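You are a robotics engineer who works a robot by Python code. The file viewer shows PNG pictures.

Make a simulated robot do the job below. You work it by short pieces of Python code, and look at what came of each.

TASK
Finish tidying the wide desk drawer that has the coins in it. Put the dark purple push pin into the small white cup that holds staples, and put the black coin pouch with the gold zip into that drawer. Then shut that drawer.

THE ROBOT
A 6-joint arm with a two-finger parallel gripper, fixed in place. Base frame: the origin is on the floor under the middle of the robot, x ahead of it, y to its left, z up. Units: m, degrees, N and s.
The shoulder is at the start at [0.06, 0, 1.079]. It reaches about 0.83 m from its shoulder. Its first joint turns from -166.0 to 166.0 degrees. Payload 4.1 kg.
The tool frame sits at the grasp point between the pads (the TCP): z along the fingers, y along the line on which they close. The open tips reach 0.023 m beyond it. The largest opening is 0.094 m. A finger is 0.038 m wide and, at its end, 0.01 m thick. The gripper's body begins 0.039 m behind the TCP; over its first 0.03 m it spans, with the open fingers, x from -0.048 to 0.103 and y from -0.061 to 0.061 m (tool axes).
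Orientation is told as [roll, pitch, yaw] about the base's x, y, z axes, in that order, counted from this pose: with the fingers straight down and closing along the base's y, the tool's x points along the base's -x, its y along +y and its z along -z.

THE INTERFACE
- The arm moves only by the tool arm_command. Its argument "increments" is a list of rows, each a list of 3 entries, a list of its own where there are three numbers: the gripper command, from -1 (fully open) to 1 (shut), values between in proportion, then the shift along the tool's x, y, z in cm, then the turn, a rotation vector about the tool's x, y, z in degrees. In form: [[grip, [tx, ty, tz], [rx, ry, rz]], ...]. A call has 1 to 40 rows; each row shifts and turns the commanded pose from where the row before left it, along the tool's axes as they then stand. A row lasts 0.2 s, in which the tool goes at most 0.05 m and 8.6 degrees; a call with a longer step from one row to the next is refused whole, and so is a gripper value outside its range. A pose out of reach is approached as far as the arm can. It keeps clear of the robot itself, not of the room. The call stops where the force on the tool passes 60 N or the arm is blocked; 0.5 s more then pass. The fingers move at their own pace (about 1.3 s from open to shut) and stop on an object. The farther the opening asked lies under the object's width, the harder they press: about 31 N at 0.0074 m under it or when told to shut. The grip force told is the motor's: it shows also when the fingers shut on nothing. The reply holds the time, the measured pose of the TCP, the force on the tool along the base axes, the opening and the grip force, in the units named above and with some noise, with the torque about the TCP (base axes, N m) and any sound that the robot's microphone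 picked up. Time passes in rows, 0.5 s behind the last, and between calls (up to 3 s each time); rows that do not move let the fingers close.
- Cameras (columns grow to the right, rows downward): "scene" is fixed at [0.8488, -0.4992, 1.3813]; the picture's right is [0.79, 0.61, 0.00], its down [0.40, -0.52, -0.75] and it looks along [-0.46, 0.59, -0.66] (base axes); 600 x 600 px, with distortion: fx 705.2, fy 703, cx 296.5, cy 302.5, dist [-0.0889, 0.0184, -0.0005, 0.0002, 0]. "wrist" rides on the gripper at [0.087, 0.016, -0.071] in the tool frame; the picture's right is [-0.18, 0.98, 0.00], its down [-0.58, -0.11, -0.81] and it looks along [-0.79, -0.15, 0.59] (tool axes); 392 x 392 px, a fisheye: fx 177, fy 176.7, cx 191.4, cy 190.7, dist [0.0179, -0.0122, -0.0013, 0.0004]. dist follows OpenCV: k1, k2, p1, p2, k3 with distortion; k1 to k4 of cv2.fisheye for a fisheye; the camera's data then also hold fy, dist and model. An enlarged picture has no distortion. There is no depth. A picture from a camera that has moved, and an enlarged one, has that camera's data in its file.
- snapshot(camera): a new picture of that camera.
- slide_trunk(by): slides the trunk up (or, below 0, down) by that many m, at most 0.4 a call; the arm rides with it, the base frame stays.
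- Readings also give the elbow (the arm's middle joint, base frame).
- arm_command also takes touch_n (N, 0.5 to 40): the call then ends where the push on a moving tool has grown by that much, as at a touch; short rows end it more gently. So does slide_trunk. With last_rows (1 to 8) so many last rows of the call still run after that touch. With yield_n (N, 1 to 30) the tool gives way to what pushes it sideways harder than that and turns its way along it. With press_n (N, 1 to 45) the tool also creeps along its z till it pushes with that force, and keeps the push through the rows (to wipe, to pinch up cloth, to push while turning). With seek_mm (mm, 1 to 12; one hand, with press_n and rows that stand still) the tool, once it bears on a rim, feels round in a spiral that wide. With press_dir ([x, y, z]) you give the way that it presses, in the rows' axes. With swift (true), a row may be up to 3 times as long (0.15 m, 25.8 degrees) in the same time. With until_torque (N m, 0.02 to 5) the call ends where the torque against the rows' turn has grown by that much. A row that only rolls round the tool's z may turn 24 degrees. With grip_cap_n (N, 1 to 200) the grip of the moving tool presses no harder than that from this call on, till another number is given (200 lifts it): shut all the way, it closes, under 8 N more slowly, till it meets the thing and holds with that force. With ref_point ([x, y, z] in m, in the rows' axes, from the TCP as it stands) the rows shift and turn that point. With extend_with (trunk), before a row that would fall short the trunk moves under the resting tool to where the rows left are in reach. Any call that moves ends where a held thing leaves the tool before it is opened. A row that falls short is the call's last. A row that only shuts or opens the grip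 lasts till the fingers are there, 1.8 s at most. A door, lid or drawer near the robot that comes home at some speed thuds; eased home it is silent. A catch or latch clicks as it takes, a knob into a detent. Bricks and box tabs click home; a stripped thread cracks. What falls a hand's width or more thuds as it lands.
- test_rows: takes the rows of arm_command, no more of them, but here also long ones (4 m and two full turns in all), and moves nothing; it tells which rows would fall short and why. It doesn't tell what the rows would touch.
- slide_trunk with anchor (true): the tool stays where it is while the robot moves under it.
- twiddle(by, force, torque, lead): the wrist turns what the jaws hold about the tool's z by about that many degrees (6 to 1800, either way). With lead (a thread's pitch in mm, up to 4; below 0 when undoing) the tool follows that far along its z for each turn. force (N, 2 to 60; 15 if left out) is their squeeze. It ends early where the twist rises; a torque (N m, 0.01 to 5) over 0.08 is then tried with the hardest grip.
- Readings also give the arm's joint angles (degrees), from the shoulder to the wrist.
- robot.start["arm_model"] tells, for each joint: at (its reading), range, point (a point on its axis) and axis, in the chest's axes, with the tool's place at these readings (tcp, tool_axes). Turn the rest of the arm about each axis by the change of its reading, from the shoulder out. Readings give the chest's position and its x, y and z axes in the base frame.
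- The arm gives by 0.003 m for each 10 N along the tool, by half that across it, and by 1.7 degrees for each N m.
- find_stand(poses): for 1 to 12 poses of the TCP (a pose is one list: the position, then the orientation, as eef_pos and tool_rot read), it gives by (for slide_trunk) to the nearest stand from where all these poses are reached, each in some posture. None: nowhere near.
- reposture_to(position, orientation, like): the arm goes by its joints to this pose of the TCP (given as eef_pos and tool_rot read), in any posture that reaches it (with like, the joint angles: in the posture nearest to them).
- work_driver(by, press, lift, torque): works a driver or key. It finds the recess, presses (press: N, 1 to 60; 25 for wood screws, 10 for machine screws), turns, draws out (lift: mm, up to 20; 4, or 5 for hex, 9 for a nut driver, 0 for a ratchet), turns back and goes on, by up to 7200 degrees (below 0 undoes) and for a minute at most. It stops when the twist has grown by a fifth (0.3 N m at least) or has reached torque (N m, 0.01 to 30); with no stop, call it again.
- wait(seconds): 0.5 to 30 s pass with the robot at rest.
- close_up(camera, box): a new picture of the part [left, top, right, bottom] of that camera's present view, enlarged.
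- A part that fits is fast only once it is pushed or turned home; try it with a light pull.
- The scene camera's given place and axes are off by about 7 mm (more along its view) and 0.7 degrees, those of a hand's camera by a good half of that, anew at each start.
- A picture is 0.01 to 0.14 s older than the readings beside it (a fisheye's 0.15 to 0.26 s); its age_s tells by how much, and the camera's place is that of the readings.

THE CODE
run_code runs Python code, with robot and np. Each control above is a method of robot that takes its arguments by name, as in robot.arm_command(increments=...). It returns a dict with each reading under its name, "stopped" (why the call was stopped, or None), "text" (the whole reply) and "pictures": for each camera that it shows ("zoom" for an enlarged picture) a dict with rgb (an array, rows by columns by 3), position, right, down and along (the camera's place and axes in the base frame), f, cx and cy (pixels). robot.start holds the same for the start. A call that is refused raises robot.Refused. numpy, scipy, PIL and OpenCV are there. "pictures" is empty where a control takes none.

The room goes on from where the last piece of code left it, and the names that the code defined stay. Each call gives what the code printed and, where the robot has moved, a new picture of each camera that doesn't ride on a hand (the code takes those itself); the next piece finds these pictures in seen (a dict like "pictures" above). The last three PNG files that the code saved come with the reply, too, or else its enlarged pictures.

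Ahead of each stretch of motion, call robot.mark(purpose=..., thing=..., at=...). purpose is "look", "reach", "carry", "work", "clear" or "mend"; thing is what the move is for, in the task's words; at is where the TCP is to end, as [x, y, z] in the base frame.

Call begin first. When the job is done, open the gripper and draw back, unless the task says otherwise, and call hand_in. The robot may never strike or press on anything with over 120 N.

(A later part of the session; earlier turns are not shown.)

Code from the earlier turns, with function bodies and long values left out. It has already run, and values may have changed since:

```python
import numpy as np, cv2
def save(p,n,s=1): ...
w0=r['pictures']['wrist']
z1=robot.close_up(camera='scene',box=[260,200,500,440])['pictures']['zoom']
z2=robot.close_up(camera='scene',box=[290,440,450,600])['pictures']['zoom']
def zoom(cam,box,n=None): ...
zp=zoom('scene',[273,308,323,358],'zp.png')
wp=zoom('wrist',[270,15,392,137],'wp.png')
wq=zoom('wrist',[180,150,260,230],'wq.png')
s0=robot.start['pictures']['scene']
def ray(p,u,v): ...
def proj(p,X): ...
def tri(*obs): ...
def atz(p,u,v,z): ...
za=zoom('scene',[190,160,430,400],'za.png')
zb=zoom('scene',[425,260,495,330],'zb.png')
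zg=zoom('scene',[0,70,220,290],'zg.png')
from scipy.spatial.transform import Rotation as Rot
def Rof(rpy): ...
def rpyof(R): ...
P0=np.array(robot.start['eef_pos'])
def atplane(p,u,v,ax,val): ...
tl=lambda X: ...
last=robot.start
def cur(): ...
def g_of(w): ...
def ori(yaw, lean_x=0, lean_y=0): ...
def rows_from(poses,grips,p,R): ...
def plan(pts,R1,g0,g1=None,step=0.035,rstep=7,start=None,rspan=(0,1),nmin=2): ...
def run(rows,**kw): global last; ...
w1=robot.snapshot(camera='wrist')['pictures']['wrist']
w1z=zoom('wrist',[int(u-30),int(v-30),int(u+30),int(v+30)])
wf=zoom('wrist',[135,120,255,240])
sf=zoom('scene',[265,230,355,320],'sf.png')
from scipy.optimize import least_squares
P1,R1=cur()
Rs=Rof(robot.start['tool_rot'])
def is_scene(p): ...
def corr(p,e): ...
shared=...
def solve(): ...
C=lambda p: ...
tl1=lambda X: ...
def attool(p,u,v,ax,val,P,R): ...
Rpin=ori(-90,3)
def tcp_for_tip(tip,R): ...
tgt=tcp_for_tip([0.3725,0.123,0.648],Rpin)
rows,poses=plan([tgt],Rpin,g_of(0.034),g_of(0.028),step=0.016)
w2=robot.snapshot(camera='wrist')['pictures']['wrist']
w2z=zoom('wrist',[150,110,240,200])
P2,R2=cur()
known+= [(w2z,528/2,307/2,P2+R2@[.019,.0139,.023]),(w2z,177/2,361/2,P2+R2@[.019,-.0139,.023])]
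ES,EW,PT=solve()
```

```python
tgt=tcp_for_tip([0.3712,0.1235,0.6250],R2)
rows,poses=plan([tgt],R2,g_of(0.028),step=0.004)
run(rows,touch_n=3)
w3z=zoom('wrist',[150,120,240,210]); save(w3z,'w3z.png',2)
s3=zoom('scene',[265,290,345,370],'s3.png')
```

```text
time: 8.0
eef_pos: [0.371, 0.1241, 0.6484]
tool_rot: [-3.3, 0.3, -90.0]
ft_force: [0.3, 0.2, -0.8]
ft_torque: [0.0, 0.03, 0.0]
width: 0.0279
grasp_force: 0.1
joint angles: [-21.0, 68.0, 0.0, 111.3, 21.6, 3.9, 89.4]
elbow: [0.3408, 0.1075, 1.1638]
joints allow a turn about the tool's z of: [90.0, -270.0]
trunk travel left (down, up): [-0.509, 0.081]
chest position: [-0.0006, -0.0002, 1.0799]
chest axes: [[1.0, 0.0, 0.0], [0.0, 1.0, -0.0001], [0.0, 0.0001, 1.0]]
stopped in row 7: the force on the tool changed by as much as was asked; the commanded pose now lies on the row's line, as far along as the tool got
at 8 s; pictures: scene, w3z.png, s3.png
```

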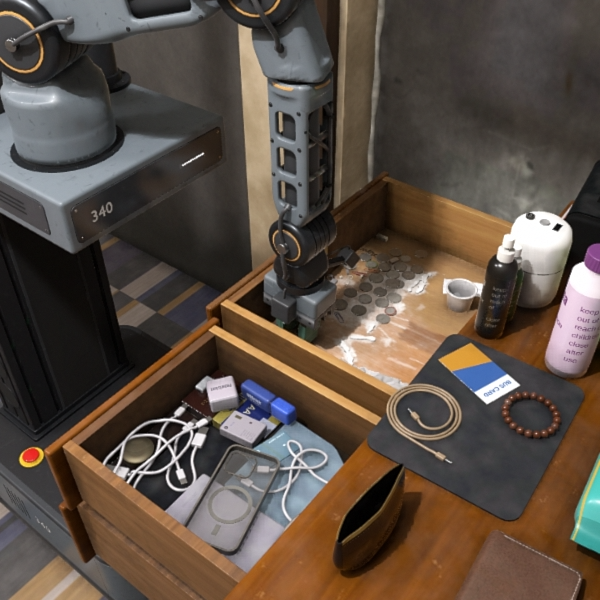

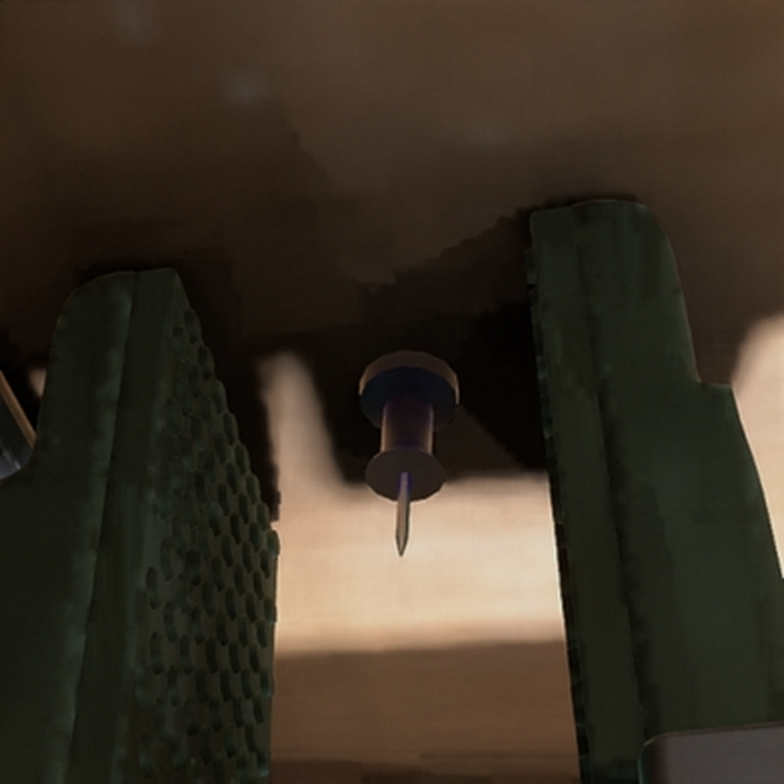

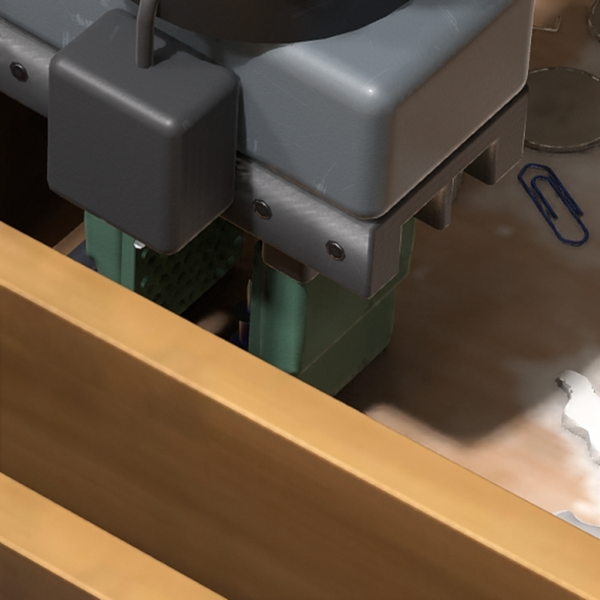

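```python
run([[g_of(0.02),[0,0.1,-0.03],[0,0,0]],[1,[0,0,0],[0,0,0]]],grip_cap_n=7)
w4z=zoom('wrist',[150,120,240,210]); save(w4z,'w4z.png',2)
```

```text
time: 10.3
eef_pos: [0.3712, 0.1242, 0.6504]
tool_rot: [-3.3, 0.3, -90.1]
ft_force: [0.9, -0.2, 3.3]
ft_torque: [0.0, 0.02, 0.01]
width: 0.0059
grasp_force: 8.6
joint angles: [-21.0, 67.9, 0.0, 111.2, 20.3, 4.1, 90.6]
elbow: [0.3408, 0.1075, 1.1638]
joints allow a turn about the tool's z of: [90.0, -270.0]
trunk travel left (down, up): [-0.509, 0.081]
chest position: [-0.0007, -0.0003, 1.0799]
chest axes: [[1.0, 0.0, 0.0001], [0.0, 1.0, 0.0], [-0.0001, 0.0, 1.0]]
at 10 s; pictures: scene, w4z.png
```

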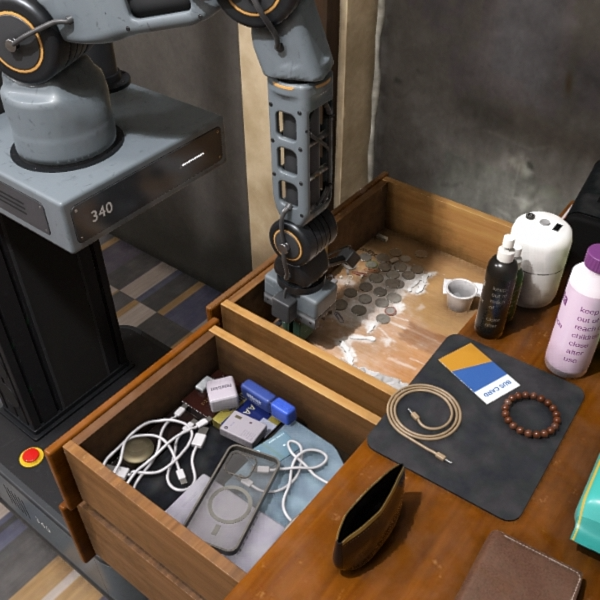

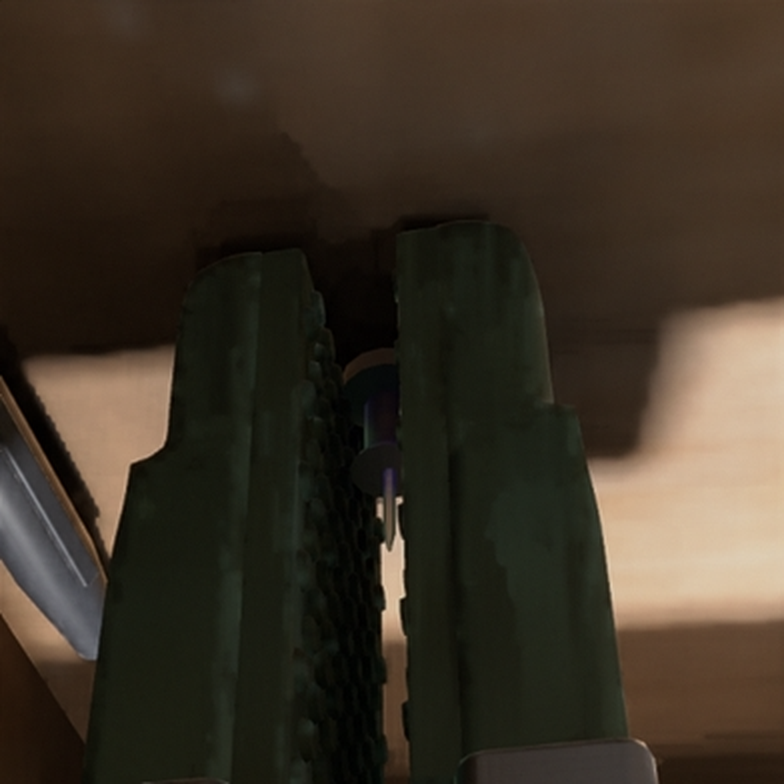

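```python
Rcup=ori(-90,-2)
tgt=tcp_for_tip([0.534,0.341,0.685],Rcup)
robot.mark(purpose='carry',thing='dark purple push pin',at=[0.533,0.341,0.684])
rows,poses=plan([[0.375,0.124,0.725],[0.50,0.30,0.745],tgt],Rcup,1,step=0.028,rspan=(0.2,1))
print(len(rows),robot.test_rows(increments=rows)['text'])
run(rows)
w5=robot.snapshot(camera='wrist')['pictures']['wrist']; save(w5,'w5.png',2)
w5z=zoom('wrist',[140,90,250,200]); save(w5z,'w5z.png',2)
s5=zoom('scene',[420,230,510,320],'s5.png')
```

```text
14 every row is in reach
time: 13.6
eef_pos: [0.532, 0.341, 0.7074]
tool_rot: [2.4, 0.0, -90.0]
ft_force: [-1.1, 0.1, 1.0]
ft_torque: [0.02, 0.03, 0.0]
width: 0.0059
grasp_force: 8.9
joint angles: [-36.3, 80.0, 0.0, 55.1, -2.1, 43.1, 127.9]
elbow: [0.316, 0.1849, 1.0979]
joints allow a turn about the tool's z of: [40.0, -300.0]
trunk travel left (down, up): [-0.509, 0.081]
chest position: [-0.0006, -0.0002, 1.0799]
chest axes: [[1.0, 0.0, 0.0], [0.0, 1.0, -0.0001], [0.0, 0.0001, 1.0]]
at 14 s; pictures: scene, w5.png, w5z.png, s5.png
```

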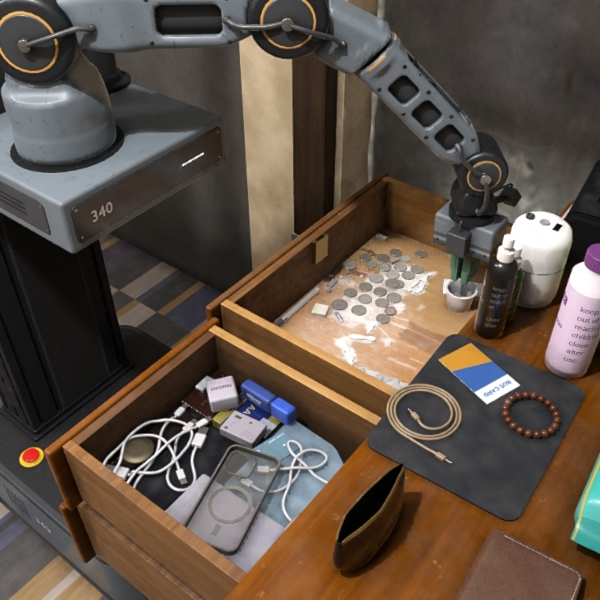

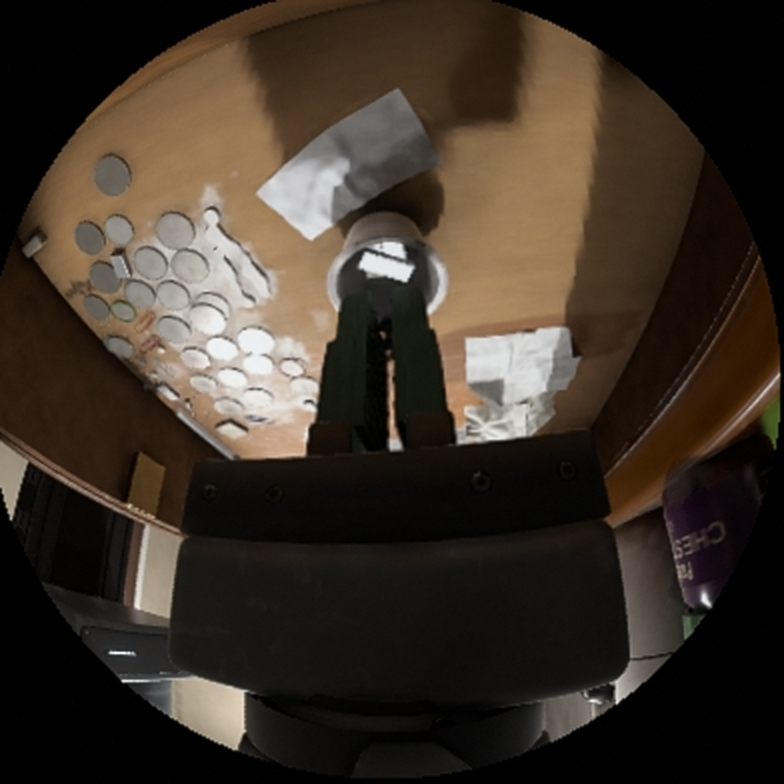

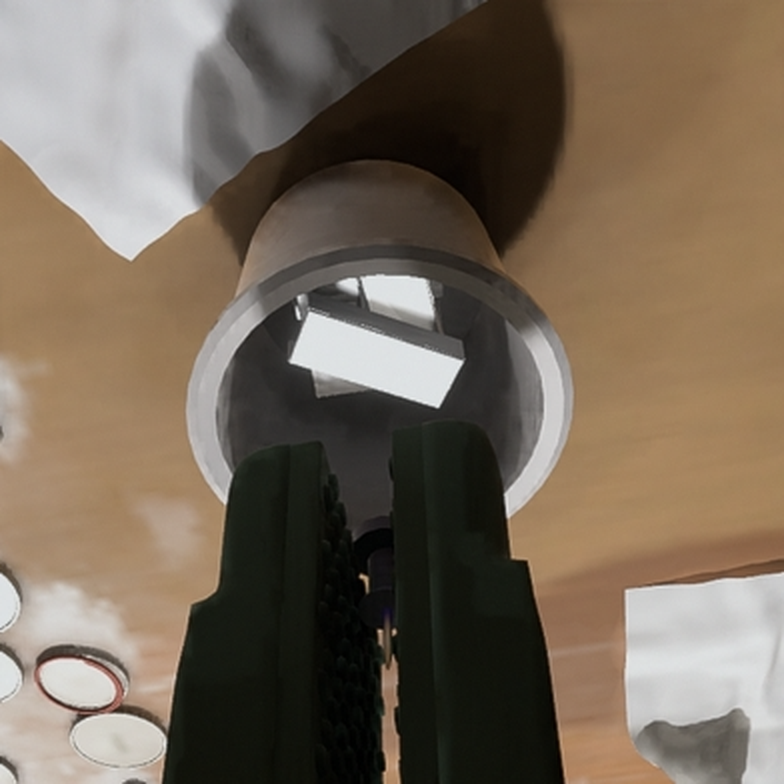

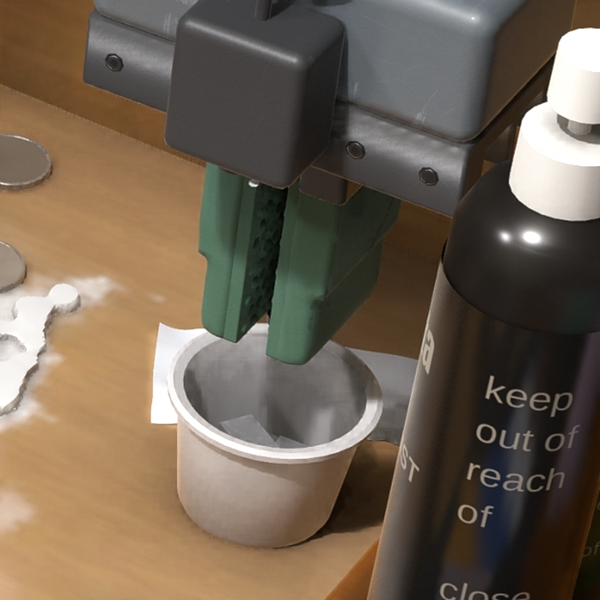

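```python
obs=[(w5z,u/2,v/2) for u,v in ((187,415),(215,325),(285,264),(385,243),(490,268),(555,330),(574,400),(545,480),(205,475))]+[(zb,u,v) for u,v in ((174,232),(300,159),(450,262),(330,334),(210,180),(400,187))]
def res(x): return [np.linalg.norm(atplane(C(p),u,v,2,x[2])[:2]-x[:2])-x[3] for p,u,v in obs]
S=least_squares(res,[.534,.341,.657,.026]); print(S.x.round(4),S.fun.round(4)); CUP=S.x
p,R=cur(); print(p+R@[0,0,.023])
print(proj(C(s5),p+R@[-.019,.003,.023]),proj(C(s5),p+R@[-.019,-.003,.023]),proj(C(w5z),p+R@[.019,.003,.023])*2)
```

```text
[0.5342 0.3399 0.6574 0.0257] [ 0.0006  0.0003  0.0003 -0.0003 -0.0004 -0.0004  0.      0.0002  0.0006
 -0.0005 -0.0002  0.0002  0.0001 -0.001   0.0005]
[0.53296314 0.341      0.68442017]
[261.26370597 343.55252809] [238.21397209 334.75585429] [380.19411663 429.4039018 ]
at 14 s; pictures: none, as the robot has not moved
```

```python
p,R=cur()
tgt=tcp_for_tip([0.5335,0.3405,0.6618],R)
rows,poses=plan([tgt],R,1,step=0.005)
r=run(rows,touch_n=3)
if not r['stopped']:
    run([[g_of(0.016),[0,0,0],[0,0,0]]])
w6z=zoom('wrist',[140,100,250,210]); save(w6z,'w6z.png',2)
s6=zoom('scene',[420,240,510,330],'s6.png')
```

```text
time: 15.1
eef_pos: [0.5336, 0.3407, 0.6851]
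tool_rot: [2.4, 0.0, -90.0]
ft_force: [0.4, 0.6, -0.7]
ft_torque: [0.0, 0.01, -0.02]
width: 0.0059
grasp_force: 7.9
joint angles: [-36.2, 84.1, 0.0, 51.1, -2.1, 43.0, 127.8]
elbow: [0.3145, 0.1847, 1.0723]
joints allow a turn about the tool's z of: [40.0, -300.0]
trunk travel left (down, up): [-0.509, 0.081]
chest position: [-0.0006, -0.0001, 1.0799]
chest axes: [[1.0, 0.0, 0.0], [0.0, 1.0, -0.0002], [0.0, 0.0002, 1.0]]
time: 15.9
eef_pos: [0.534, 0.3406, 0.6851]
tool_rot: [2.4, 0.0, -90.0]
ft_force: [0.4, 0.4, -0.3]
mean force: [-0.11, -0.08, 0.05]
ft_torque: [0.01, 0.01, 0.0]
width: 0.016
grasp_force: 0.0
joint angles: [-36.2, 84.2, 0.0, 50.9, -2.1, 43.1, 127.8]
elbow: [0.3163, 0.1869, 1.0748]
joints allow a turn about the tool's z of: [40.0, -300.0]
trunk travel left (down, up): [-0.509, 0.081]
chest position: [-0.0006, -0.0002, 1.0799]
chest axes: [[1.0, 0.0, 0.0], [0.0, 1.0, -0.0001], [0.0, 0.0001, 1.0]]
at 16 s; pictures: scene, w6z.png, s6.png
```

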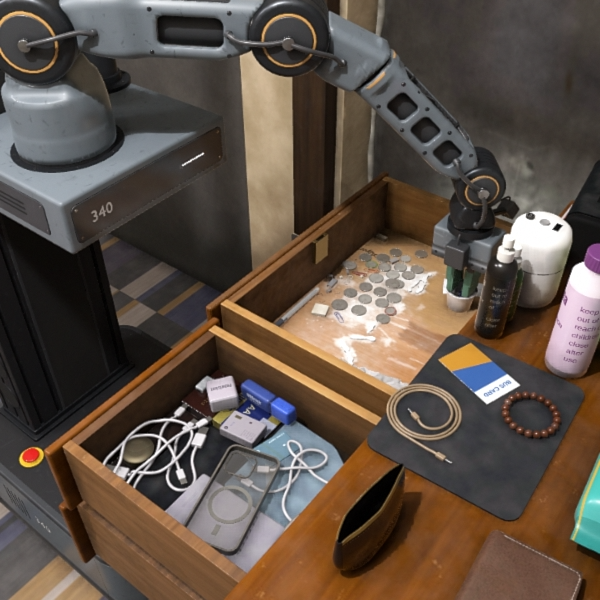

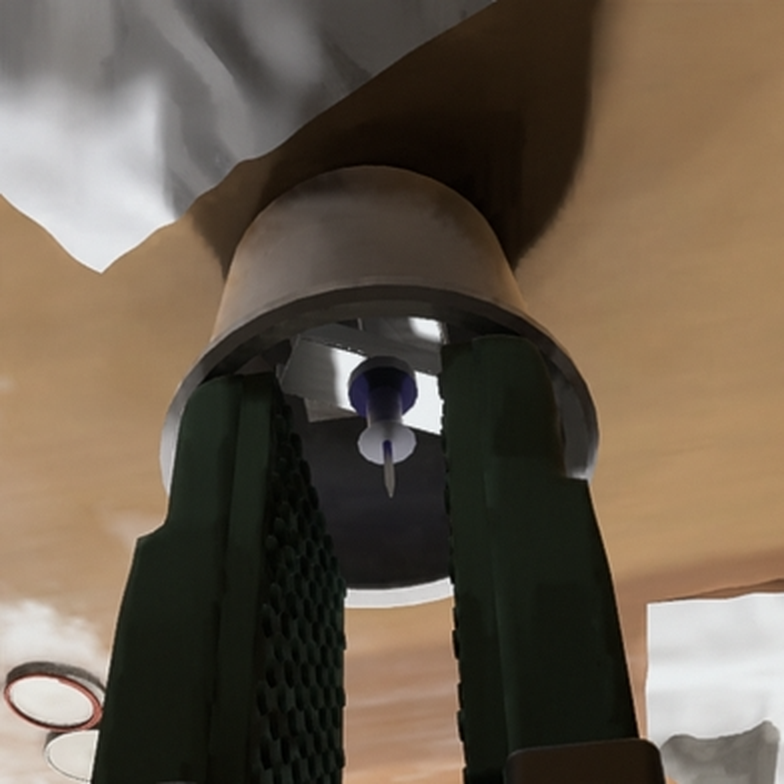

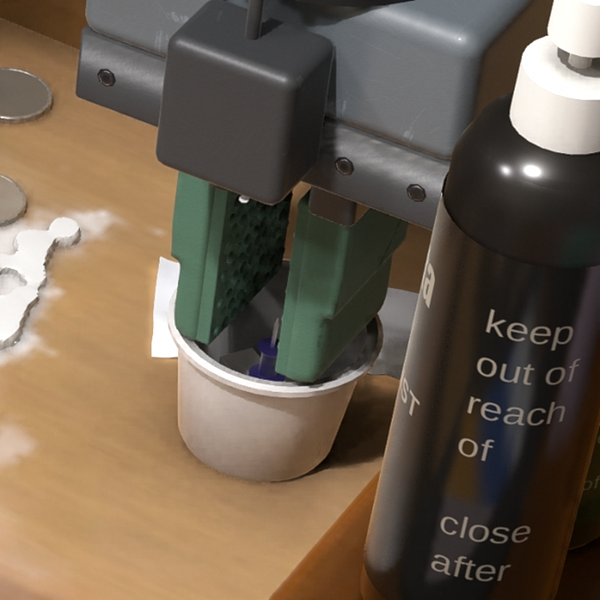

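```python
print([atz(C(z2),u,v,0.8163) for u,v in ((208,272),(285,182),(330,270),(380,185),(268,325),(185,379),(411,92))])
for z in (0.748,0.751,0.754): print(z,atz(C(z2),0,318,z),atz(C(z2),278,0,z),atz(C(wq),0,62,z),atz(C(wq),340,16,z))
print('pouch side',[atz(C(z2),345,385,z) for z in (0.751,0.76,0.77)],[atz(C(wq),195,118,z) for z in (0.751,0.76,0.77)])
print('black bottle',atz(C(s0),489,328,.751),'pink',atz(C(s0),568,362,.751),'humid',atz(C(s0),530,290,.751),'wallet',atz(C(s0),495,531,.765),atz(C(s0),582,575,.765))
Rp=ori(-90,-3)
rows,poses=plan([[0.525,0.335,0.82],[0.49,0.0,0.88],[0.62,-0.165,0.90],[0.677,-0.170,0.862]],Rp,g_of(0.016),g_of(0.064),step=0.042)
print(len(rows),robot.test_rows(increments=rows)['text'])
print(np.array([q for q,Q in poses]).round(3))
rows2,_=plan([[0.680,-0.170,0.795]],Rp,0,start=poses[-1])
print(robot.test_rows(increments=rows+rows2)['text'])
```

```text
[array([ 0.6678, -0.195 ,  0.8163]), array([ 0.6689, -0.1615,  0.8163]), array([ 0.6917, -0.1763,  0.8163]), array([ 0.6888, -0.1477,  0.8163]), array([ 0.6877, -0.1983,  0.8163]), array([ 0.6797, -0.2224,  0.8163]), array([ 0.6804, -0.1181,  0.8163])]
0.748 [ 0.6081 -0.2043  0.748 ] [ 0.61  -0.067  0.748] [ 0.6079 -0.2739  0.748 ] [ 0.6101 -0.0835  0.748 ]
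0.751 [ 0.6093 -0.2057  0.751 ] [ 0.6111 -0.069   0.751 ] [ 0.6051 -0.2731  0.751 ] [ 0.6073 -0.0844  0.751 ]
0.754 [ 0.6104 -0.2071  0.754 ] [ 0.6122 -0.0711  0.754 ] [ 0.6023 -0.2723  0.754 ] [ 0.6045 -0.0852  0.754 ]
pouch side [array([ 0.6954, -0.1659,  0.751 ]), array([ 0.6975, -0.1707,  0.76  ]), array([ 0.7  , -0.176,  0.77 ])] [array([ 0.6745, -0.1657,  0.751 ]), array([ 0.6643, -0.1661,  0.76  ]), array([ 0.6531, -0.1665,  0.77  ])]
black bottle [0.6414 0.1802 0.751 ] pink [0.7487 0.1825 0.751 ] humid [0.6537 0.2856 0.751 ] wallet [ 0.7795 -0.097   0.765 ] [ 0.8665 -0.0916  0.765 ]
20 every row is in reach
[[ 0.533  0.34   0.697]
 [ 0.532  0.337  0.717]
 [ 0.529  0.329  0.743]
 [ 0.526  0.313  0.773]
 [ 0.521  0.284  0.803]
 [ 0.517  0.249  0.825]
 [ 0.512  0.211  0.84 ]
 [ 0.508  0.17   0.849]
 [ 0.505  0.13   0.857]
 [ 0.504  0.089  0.864]
 [ 0.507  0.048  0.871]
 [ 0.514  0.007  0.877]
 [ 0.526 -0.032  0.883]
 [ 0.545 -0.069  0.888]
 [ 0.571 -0.101  0.892]
 [ 0.6   -0.131  0.891]
 [ 0.627 -0.152  0.886]
 [ 0.65  -0.163  0.877]
 [ 0.667 -0.169  0.868]
 [ 0.677 -0.17   0.862]]
every row is in reach
at 16 s; pictures: scene
```

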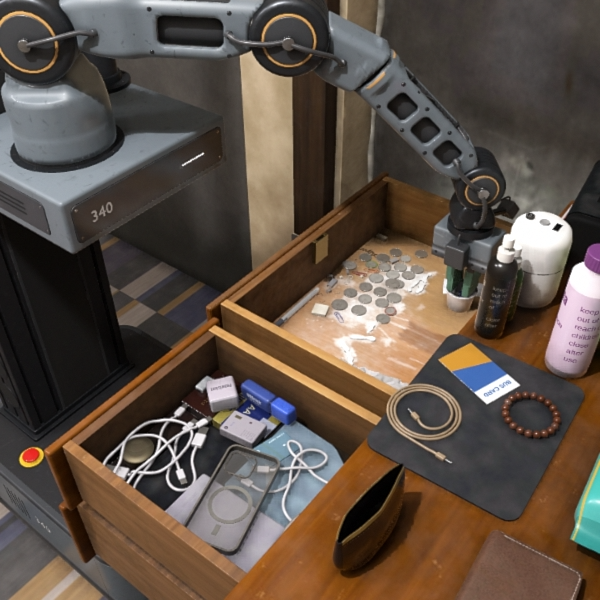

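```python
robot.mark(purpose='reach',thing='black coin pouch with the gold zip',at=[0.680,-0.170,0.795])
run(rows)
w7=robot.snapshot(camera='wrist')['pictures']['wrist']; save(w7,'w7.png',2)
w7z=zoom('wrist',[125,60,265,200]); save(w7z,'w7z.png',2)
```

```text
time: 20.5
eef_pos: [0.6785, -0.1688, 0.8621]
tool_rot: [2.8, 0.3, -89.9]
ft_force: [-0.9, -0.2, 0.1]
ft_torque: [0.01, -0.02, 0.0]
width: 0.0626
grasp_force: 0.1
joint angles: [15.6, 72.7, 0.0, 40.5, 1.0, 64.2, 73.9]
elbow: [0.3564, -0.0813, 1.1392]
joints allow a turn about the tool's z of: [90.0, -240.0]
trunk travel left (down, up): [-0.509, 0.081]
chest position: [-0.0006, -0.0003, 1.0799]
chest axes: [[1.0, 0.0, 0.0], [0.0, 1.0, -0.0001], [0.0, 0.0001, 1.0]]
at 20 s; pictures: scene, w7.png, w7z.png
```

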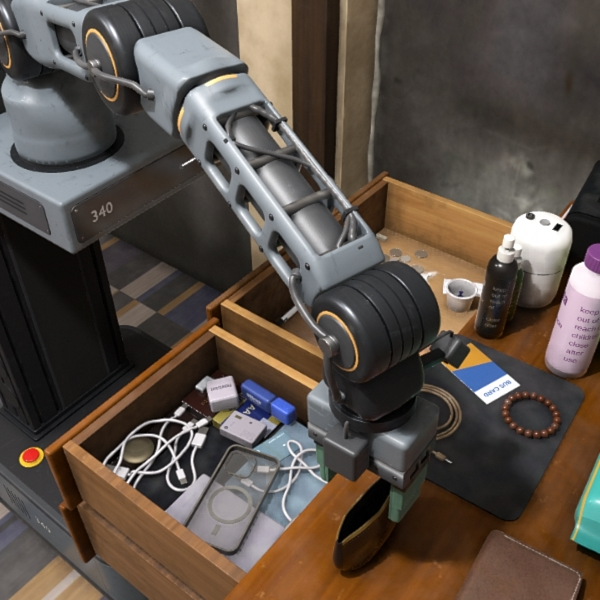

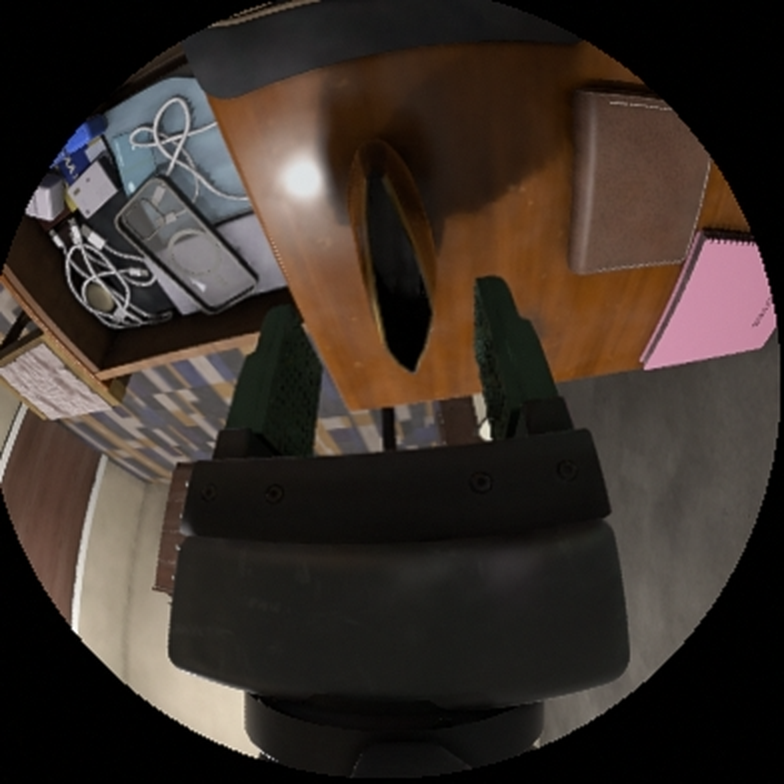

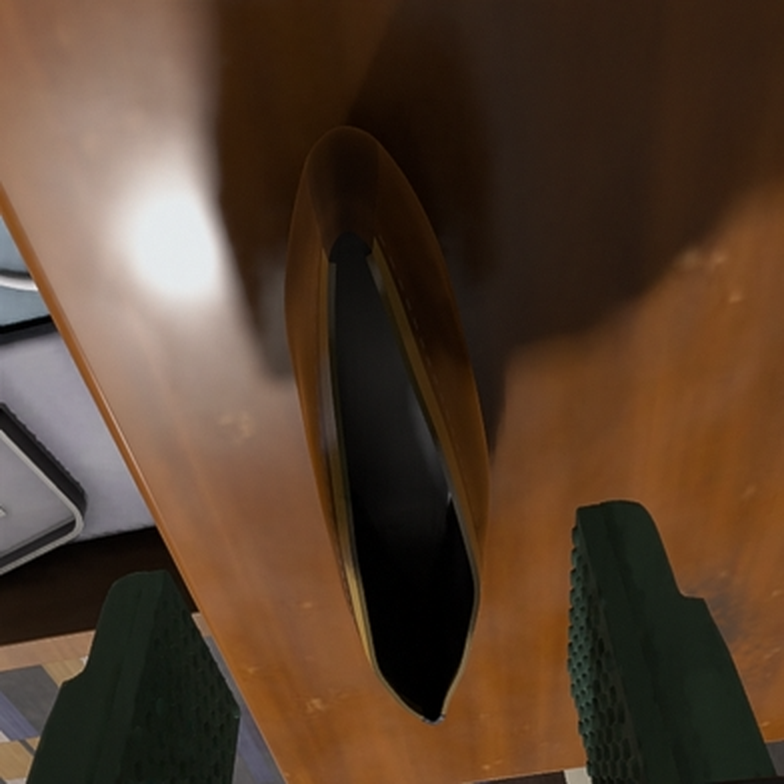

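```python
a=tri((C(w7z),350/2,238/2),(C(z2),411,92),(C(wq),292,199)); b=tri((C(w7z),433/2,720/2),(C(z2),185,379),(C(wq),107,218)); print(a,b)
c=(a[0]+b[0])/2
Rp=ori(-90,-1.5)
rows,poses=plan([[c[0]-0.0005,c[1],0.793]],Rp,g_of(0.063),step=0.015)
t=robot.test_rows(increments=rows)['text']; print(t)
assert 'every' in t and abs(c[0]-.68)<.005 and abs(c[1]+.17)<.008
r=run(rows)
if not r['stopped']: run([[1,[0,0,0],[0,0,0]]],grip_cap_n=10)
w8=robot.snapshot(camera='wrist')['pictures']['wrist']; save(w8,'w8.png',2)
s8=zoom('scene',[290,440,450,600],'s8.png')
```

```text
(array([ 0.6825, -0.1185,  0.8161]), [0.0028, 0.002, 0.0013]) (array([ 0.6813, -0.2242,  0.8172]), [0.0028, 0.0016, 0.0023])
every row is in reach
time: 22.0
eef_pos: [0.6816, -0.1724, 0.7921]
tool_rot: [1.8, 0.0, -89.9]
ft_force: [0.2, -0.1, 0.8]
ft_torque: [-0.01, 0.0, 0.0]
width: 0.0626
grasp_force: 0.2
joint angles: [15.7, 86.6, 0.0, 25.4, 0.5, 66.4, 74.0]
elbow: [0.3607, -0.0863, 1.0632]
joints allow a turn about the tool's z of: [90.0, -240.0]
trunk travel left (down, up): [-0.509, 0.081]
chest position: [-0.0006, -0.0003, 1.0799]
chest axes: [[1.0, 0.0, 0.0001], [0.0, 1.0, 0.0], [-0.0001, 0.0, 1.0]]
time: 27.3
eef_pos: [0.6814, -0.1725, 0.792]
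tool_rot: [1.3, -0.2, -89.9]
ft_force: [0.7, -0.1, 1.5]
mean force: [0.01, -0.1, 0.37]
ft_torque: [0.01, 0.01, -0.02]
width: 0.0031
grasp_force: 9.7
joint angles: [15.6, 87.0, 0.0, 24.5, 0.1, 67.1, 74.2]
elbow: [0.3611, -0.0825, 1.057]
joints allow a turn about the tool's z of: [90.0, -240.0]
trunk travel left (down, up): [-0.509, 0.081]
chest position: [-0.0006, -0.0003, 1.0799]
chest axes: [[1.0, 0.0, 0.0], [0.0, 1.0, 0.0], [0.0, 0.0, 1.0]]
at 27 s; pictures: scene, w8.png, s8.png
```

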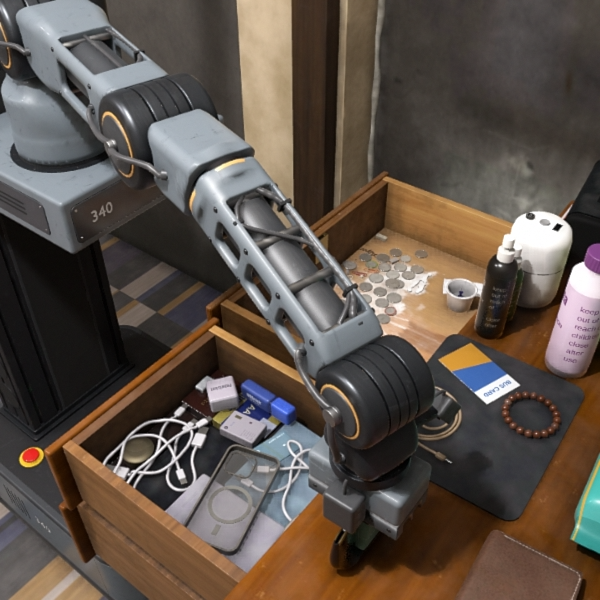

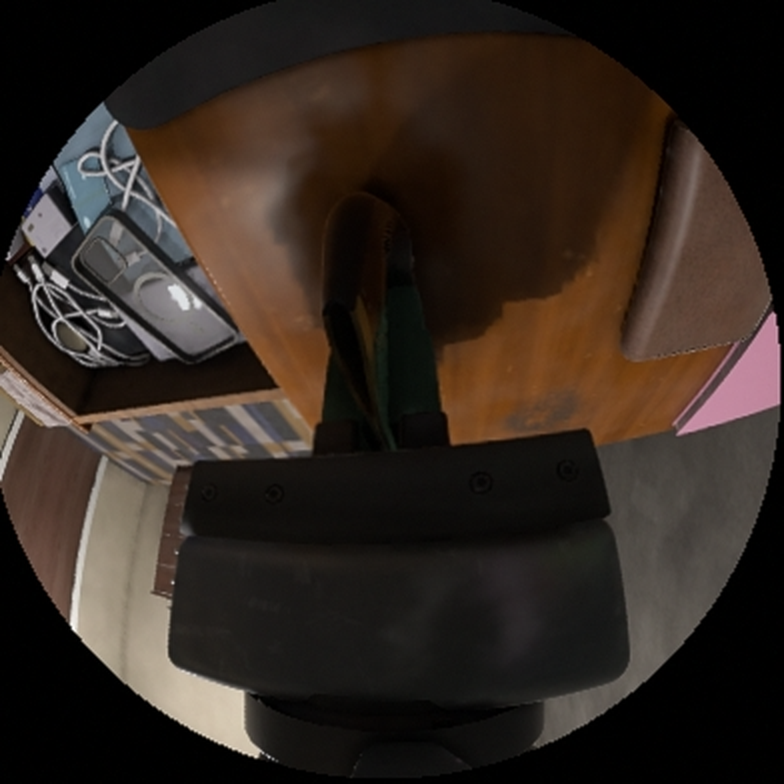

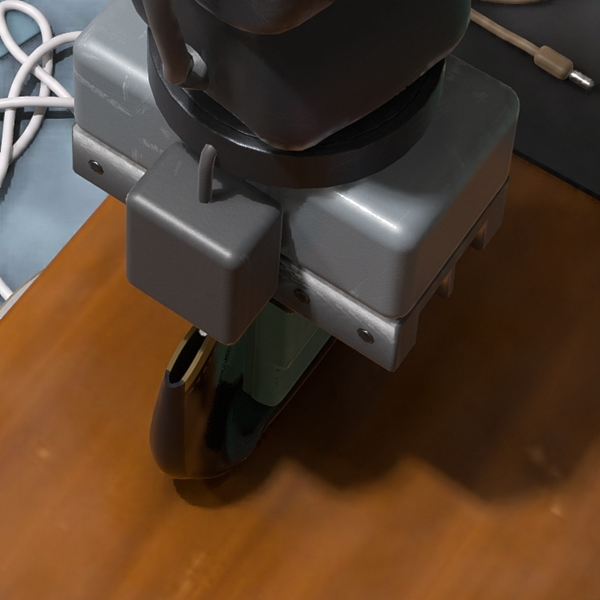

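```python
robot.mark(purpose='carry',thing='black coin pouch with the gold zip',at=[0.522,0.222,0.668])
Rp=ori(-90,-1.5)
rows,poses=plan([[0.675,-0.172,0.86],[0.53,-0.06,0.86],[0.52,0.222,0.84],[0.522,0.222,0.705]],Rp,1,step=0.035)
t=robot.test_rows(increments=rows)['text']; print(len(rows),t); print(np.array([q for q,Q in poses]).round(3))
assert 'every' in t
r=run(rows)
w9=robot.snapshot(camera='wrist')['pictures']['wrist']; save(w9,'w9.png',2)
s9=zoom('scene',[340,250,500,410],'s9.png')
```

```text
21 every row is in reach
[[ 0.68  -0.172  0.802]
 [ 0.676 -0.17   0.816]
 [ 0.667 -0.164  0.834]
 [ 0.649 -0.151  0.85 ]
 [ 0.624 -0.132  0.858]
 [ 0.597 -0.112  0.86 ]
 [ 0.574 -0.088  0.86 ]
 [ 0.556 -0.06   0.858]
 [ 0.543 -0.029  0.857]
 [ 0.534  0.003  0.855]
 [ 0.529  0.036  0.853]
 [ 0.526  0.07   0.851]
 [ 0.524  0.103  0.848]
 [ 0.523  0.135  0.84 ]
 [ 0.522  0.166  0.826]
 [ 0.522  0.191  0.804]
 [ 0.521  0.209  0.776]
 [ 0.521  0.217  0.751]
 [ 0.522  0.221  0.73 ]
 [ 0.522  0.222  0.715]
 [ 0.522  0.222  0.705]]
time: 31.9
eef_pos: [0.5238, 0.2209, 0.7027]
tool_rot: [1.8, -0.3, -89.8]
ft_force: [0.6, 0.2, -0.3]
ft_torque: [0.04, 0.0, 0.02]
width: 0.0031
grasp_force: 9.7
joint angles: [-25.9, 70.1, 0.0, 79.2, -1.9, 29.1, 117.4]
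elbow: [0.3336, 0.1319, 1.1514]
joints allow a turn about the tool's z of: [50.0, -290.0]
trunk travel left (down, up): [-0.509, 0.081]
chest position: [-0.0006, -0.0002, 1.0799]
chest axes: [[1.0, 0.0, -0.0001], [0.0, 1.0, -0.0001], [0.0001, 0.0001, 1.0]]
at 32 s; pictures: scene, w9.png, s9.png
```

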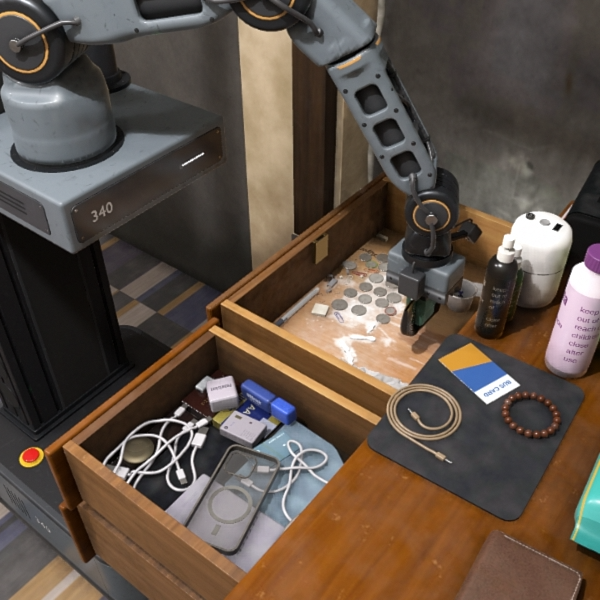

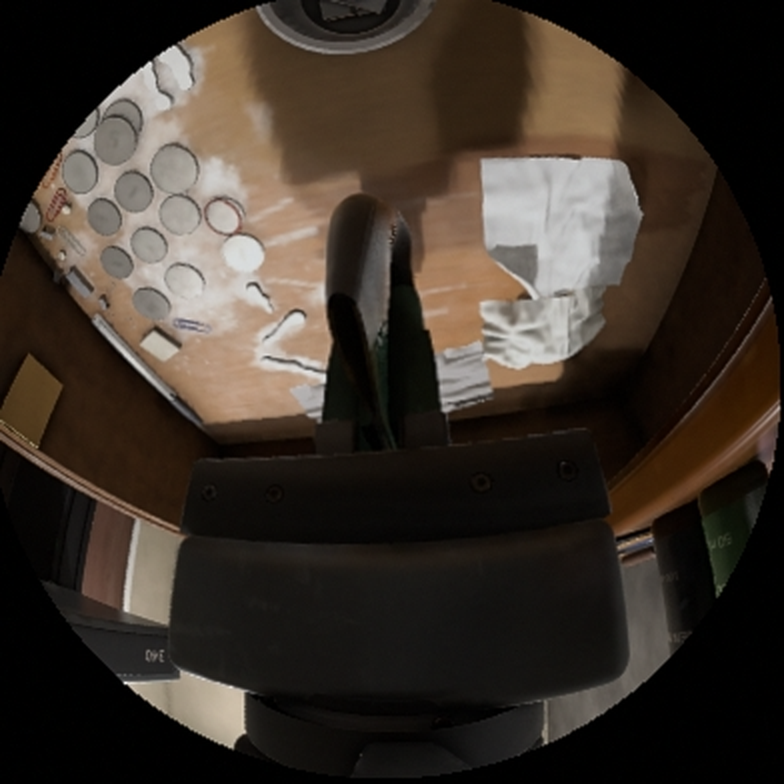

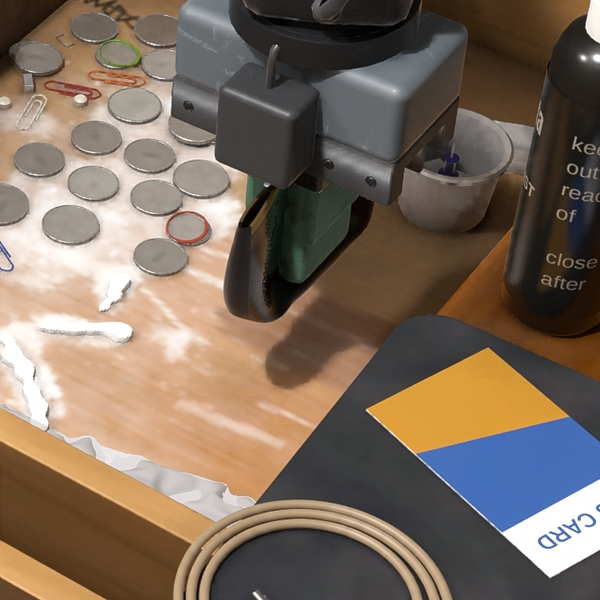

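```python
p,R=cur()
rows,poses=plan([[0.524,0.221,0.6665]],R,1,step=0.006)
r=run(rows,touch_n=2.5)
print(r['eef_pos'])
if r['eef_pos'][2]<0.674:
    robot.mark(purpose='clear',thing='black coin pouch with the gold zip',at=[0.524,0.221,0.667])
    run([[g_of(w),[0,0,0],[0,0,0]] for w in (0.015,0.025,0.036,0.058)])
w10=robot.snapshot(camera='wrist')['pictures']['wrist']; save(w10,'w10.png',2)
s10=zoom('scene',[340,250,500,410],'s10.png')
```

```text
time: 34.1
eef_pos: [0.5235, 0.2218, 0.6675]
tool_rot: [1.8, -0.3, -89.8]
ft_force: [0.1, 0.7, -0.3]
ft_torque: [-0.01, -0.03, -0.04]
width: 0.0031
grasp_force: 9.1
joint angles: [-26.0, 76.0, 0.0, 74.5, -2.0, 28.0, 117.6]
elbow: [0.3397, 0.136, 1.1216]
joints allow a turn about the tool's z of: [50.0, -290.0]
trunk travel left (down, up): [-0.509, 0.081]
chest position: [-0.0005, -0.0002, 1.0799]
chest axes: [[1.0, 0.0, -0.0001], [0.0, 1.0, -0.0001], [0.0001, 0.0001, 1.0]]
[0.5235, 0.2218, 0.6675]
time: 35.6
eef_pos: [0.5231, 0.2222, 0.6681]
tool_rot: [1.8, -0.3, -89.8]
ft_force: [-0.6, -1.0, -0.3]
mean force: [0.0, -0.14, -0.08]
ft_torque: [-0.01, 0.01, -0.02]
width: 0.0583
grasp_force: 0.1
joint angles: [-26.0, 75.9, 0.0, 74.5, -2.0, 28.1, 117.7]
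elbow: [0.3394, 0.1359, 1.1209]
joints allow a turn about the tool's z of: [50.0, -290.0]
trunk travel left (down, up): [-0.509, 0.081]
chest position: [-0.0006, -0.0002, 1.0799]
chest axes: [[1.0, 0.0, 0.0], [0.0, 1.0, -0.0001], [0.0, 0.0001, 1.0]]
at 36 s; pictures: scene, w10.png, s10.png
```

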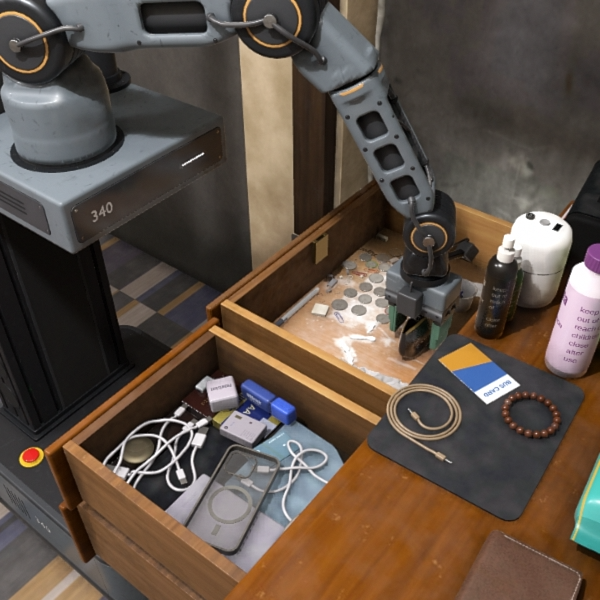

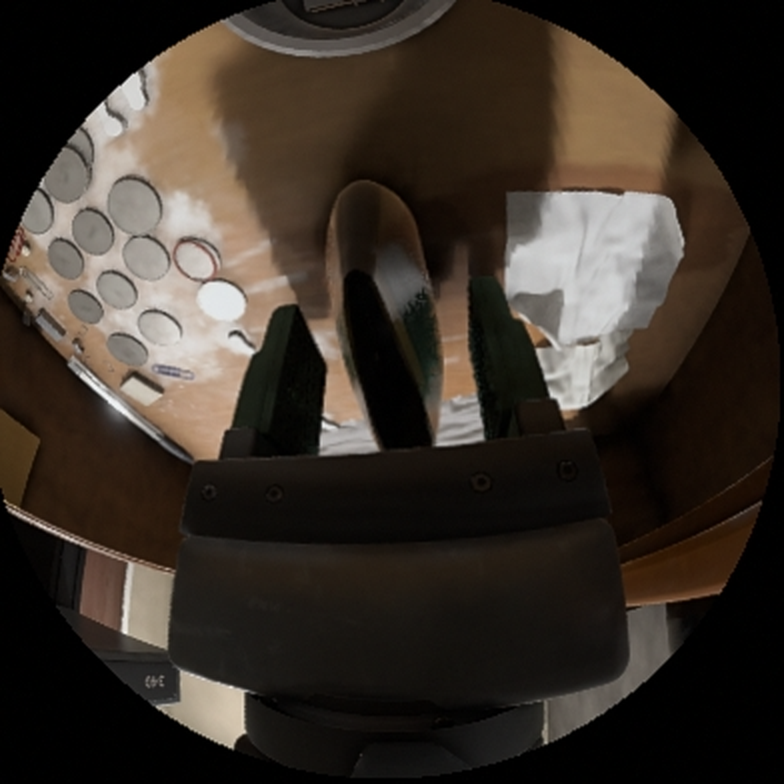

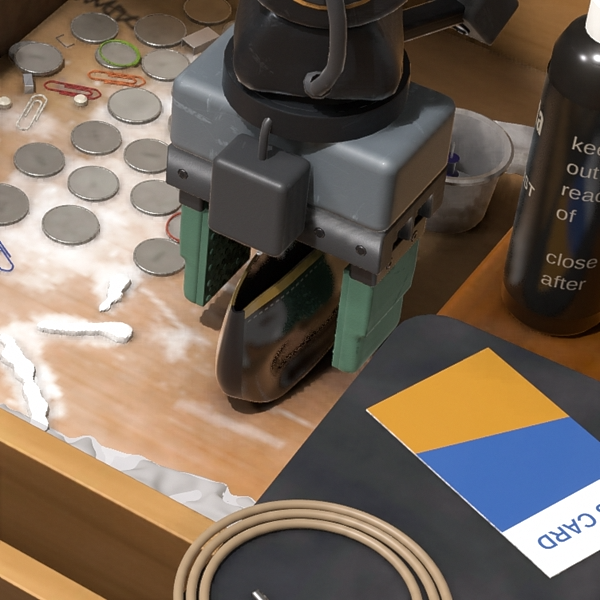

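```python
print('wall foot',atz(C(s0),120,240,0),atz(C(s0),215,293,0))
print('key',atplane(C(za),255,186,1,0.243),'lock',atplane(C(za),329,225,0,0.329))
print('front top',atz(C(za),44,368,0.724),atz(C(za),484,31,0.724))
print('handle foot',atplane(C(wp),332,40,0,0.288),atplane(C(wp),360,2,0,0.265))
print('chest corners',atz(C(s0),221,114,0.9),atz(C(s0),68,208,0.9))
Rs_=ori(-90,-45)
pre=tcp_for_tip([0.262,0.335,0.765],Rs_)
rows,poses=plan([[0.521,0.222,0.80],[0.40,0.29,0.83],pre],Rs_,g_of(0.058),step=0.035,rspan=(0.17,1))
n=len(rows)
for i,(r_,(q,Q)) in enumerate(zip(rows,poses)):
    r_[0]=g_of(0.058) if i<4 else g_of(0.058-(0.058-0.012)*min(1,(i-3)/(n-6)))
print(n,np.array([np.r_[q+Q@[0,0,.023],r_[0]] for r_,(q,Q) in zip(rows,poses)]).round(3))
rr=rows_from([(tcp_for_tip([0.265,0.335,0.685],Rs_),Rs_),(tcp_for_tip([0.45,0.335,0.685],Rs_),Rs_),(tcp_for_tip([0.64,0.335,0.685],Rs_),Rs_)],[1,1,1],*poses[-1])
print(robot.test_rows(increments=rows+rr)['text'])
```

```text
wall foot [-0.781   0.6537  0.    ] [-0.3395  0.6402  0.    ]
key [0.26908765 0.243      0.70602169] lock [0.329      0.24326049 0.7006163 ]
front top [0.2961 0.0118 0.724 ] [0.3007 0.4742 0.724 ]
handle foot [ 0.288       1.87997504 -1.24849754] [0.265      0.47678659 0.35267731]
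chest corners [0.1604 0.2124 0.9   ] [ 0.1784 -0.092   0.9   ]
15 [[ 0.524  0.222  0.656 -0.234]
 [ 0.523  0.223  0.674 -0.234]
 [ 0.52   0.224  0.701 -0.234]
 [ 0.513  0.228  0.733 -0.234]
 [ 0.502  0.235  0.763 -0.125]
 [ 0.483  0.246  0.785 -0.017]
 [ 0.457  0.262  0.795  0.092]
 [ 0.428  0.276  0.797  0.201]
 [ 0.399  0.288  0.795  0.31 ]
 [ 0.37   0.299  0.791  0.418]
 [ 0.341  0.31   0.785  0.527]
 [ 0.311  0.319  0.778  0.636]
 [ 0.288  0.327  0.772  0.745]
 [ 0.271  0.332  0.768  0.745]
 [ 0.262  0.335  0.765  0.745]]
would fall short: row 8, 9, 10, 11, 12, 13, 14, 15, 16, 17, 18 (row 8: joint 6 at its end (1 is at the shoulder); short by 0.021 m and 3.0 degrees; another posture of the arm reaches the last pose; with extend_with the robot looks for a place from which the rows are in reach)
at 36 s; pictures: scene
```

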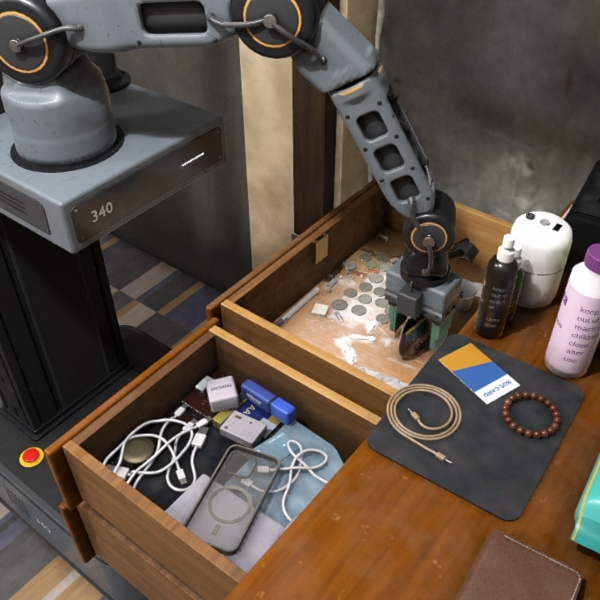

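```python
AM=robot.start['arm_model']; CH=np.array(last['chest position'])
def fk(q):
    R=np.eye(3); t=np.zeros(3); pts=[]
    for a0,a,pt,ax in zip(AM['at'],q,AM['point'],AM['axis']):
        pt=np.array(pt); pts.append(R@pt+t+CH)
        if np.linalg.norm(ax)<.5: continue
        Q=Rot.from_rotvec(np.array(ax)*np.radians(a-a0)).as_matrix(); t=t+R@(pt-Q@pt); R=R@Q
    return R@AM['tcp']+t+CH,R@np.array(AM['tool_axes']).T,pts
def ik(p,R,q0):
    def res(x):
        q=np.insert(x,2,0); a,B,_=fk(q); return np.r_[(a-p)*5,Rot.from_matrix(R.T@B).as_rotvec()]
    return np.insert(least_squares(res,np.delete(q0,2)).x,2,0)
for yaw,lean in ((0,-40),):
    Rs_=ori(yaw,lean)
    pre=tcp_for_tip([0.252,0.335,0.755],Rs_)
    rows,poses=plan([[0.521,0.222,0.80],[0.36,0.31,0.83],pre],Rs_,g_of(0.058),step=0.035,rstep=8.2,rspan=(0.16,1))
    ex=[(tcp_for_tip([x,0.335,0.675],Rs_),Rs_) for x in np.arange(0.25,0.64,0.04)]
    q=np.array(last['joint angles'])
    for p_,R_ in poses+ex:
        q=ik(p_,R_,q); print((p_+R_@[0,0,.023]).round(3),q.round(),fk(q)[2][5].round(3))
    print(robot.test_rows(increments=rows+rows_from(ex,[1]*len(ex),*poses[-1]))['text'])
```

```text
[0.524 0.222 0.654] [-26.  75.   0.  76.  -2.  28. 118.] [0.517 0.223 0.854]
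[0.523 0.222 0.67 ] [-26.  72.   0.  78.  -2.  29. 118.] [0.516 0.223 0.869]
[0.52  0.224 0.691] [-26.  68.   0.  81.  -2.  29. 118.] [0.514 0.225 0.891]
[0.515 0.226 0.718] [-27.  64.   0.  85.  -4.  30. 119.] [0.506 0.23  0.918]
[0.505 0.231 0.745] [-30.  58.   0.  90. -11.  29. 120.] [0.487 0.242 0.944]
[0.49  0.239 0.768] [-33.  54.   0.  96. -19.  28. 123.] [0.461 0.257 0.965]
[0.469 0.25  0.785] [-36.  50.   0. 101. -28.  27. 127.] [0.429 0.273 0.979]
[0.446 0.263 0.793] [-41.  47.   0. 105. -38.  26. 133.] [0.394 0.289 0.985]
[0.421 0.276 0.796] [-46.  46.   0. 109. -48.  26. 140.] [0.357 0.304 0.984]
[0.395 0.288 0.796] [-51.  45.   0. 112. -58.  26. 148.] [0.32  0.316 0.979]
[0.369 0.299 0.793] [-56.  45.   0. 115. -68.  28. 155.] [0.282 0.325 0.972]
[0.343 0.308 0.788] [-61.  46.   0. 118. -76.  30. 161.] [0.245 0.332 0.961]
[0.317 0.317 0.78 ] [-66.  47.   0. 119. -83.  32. 165.] [0.209 0.335 0.948]
[0.292 0.324 0.772] [-71.  49.   0. 121. -88.  35. 168.] [0.176 0.337 0.934]
[0.273 0.33  0.764] [-75.  51.   0. 121. -91.  37. 170.] [0.151 0.336 0.922]
[0.26  0.333 0.759] [-78.  52.   0. 121. -93.  38. 171.] [0.133 0.336 0.913]
[0.252 0.335 0.755] [-79.  53.   0. 121. -94.  39. 171.] [0.123 0.335 0.908]
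[0.25  0.335 0.675] [ -80.   68.    0.  112. -100.   40.  179.] [0.121 0.335 0.828]
[0.29  0.335 0.675] [ -73.   68.    0.  110. -105.   39.  177.] [0.161 0.335 0.828]
[0.33  0.335 0.675] [ -67.   68.    0.  107. -108.   39.  174.] [0.201 0.335 0.828]
[0.37  0.335 0.675] [ -62.   69.    0.  104. -110.   37.  170.] [0.241 0.335 0.828]
[0.41  0.335 0.675] [ -56.   70.    0.  100. -111.   35.  165.] [0.281 0.335 0.828]
[0.45  0.335 0.675] [ -52.   71.    0.   94. -111.   33.  159.] [0.321 0.335 0.828]
[0.49  0.335 0.675] [ -48.   73.    0.   88. -109.   30.  152.] [0.361 0.335 0.828]
[0.53  0.335 0.675] [ -44.   76.    0.   81. -104.   28.  143.] [0.401 0.335 0.828]
[0.57  0.335 0.675] [-41.  79.   0.  72. -97.  25. 131.] [0.441 0.335 0.828]
[0.61  0.335 0.675] [-38.  83.   0.  62. -85.  24. 116.] [0.481 0.335 0.828]
would fall short: row 18, 19 (row 18: joint 6 at its end (1 is at the shoulder); short by 0.051 m and 1.0 degrees; another posture of the arm reaches the last pose; with extend_with the robot looks for a place from which the rows are in reach)
at 36 s; pictures: scene
```

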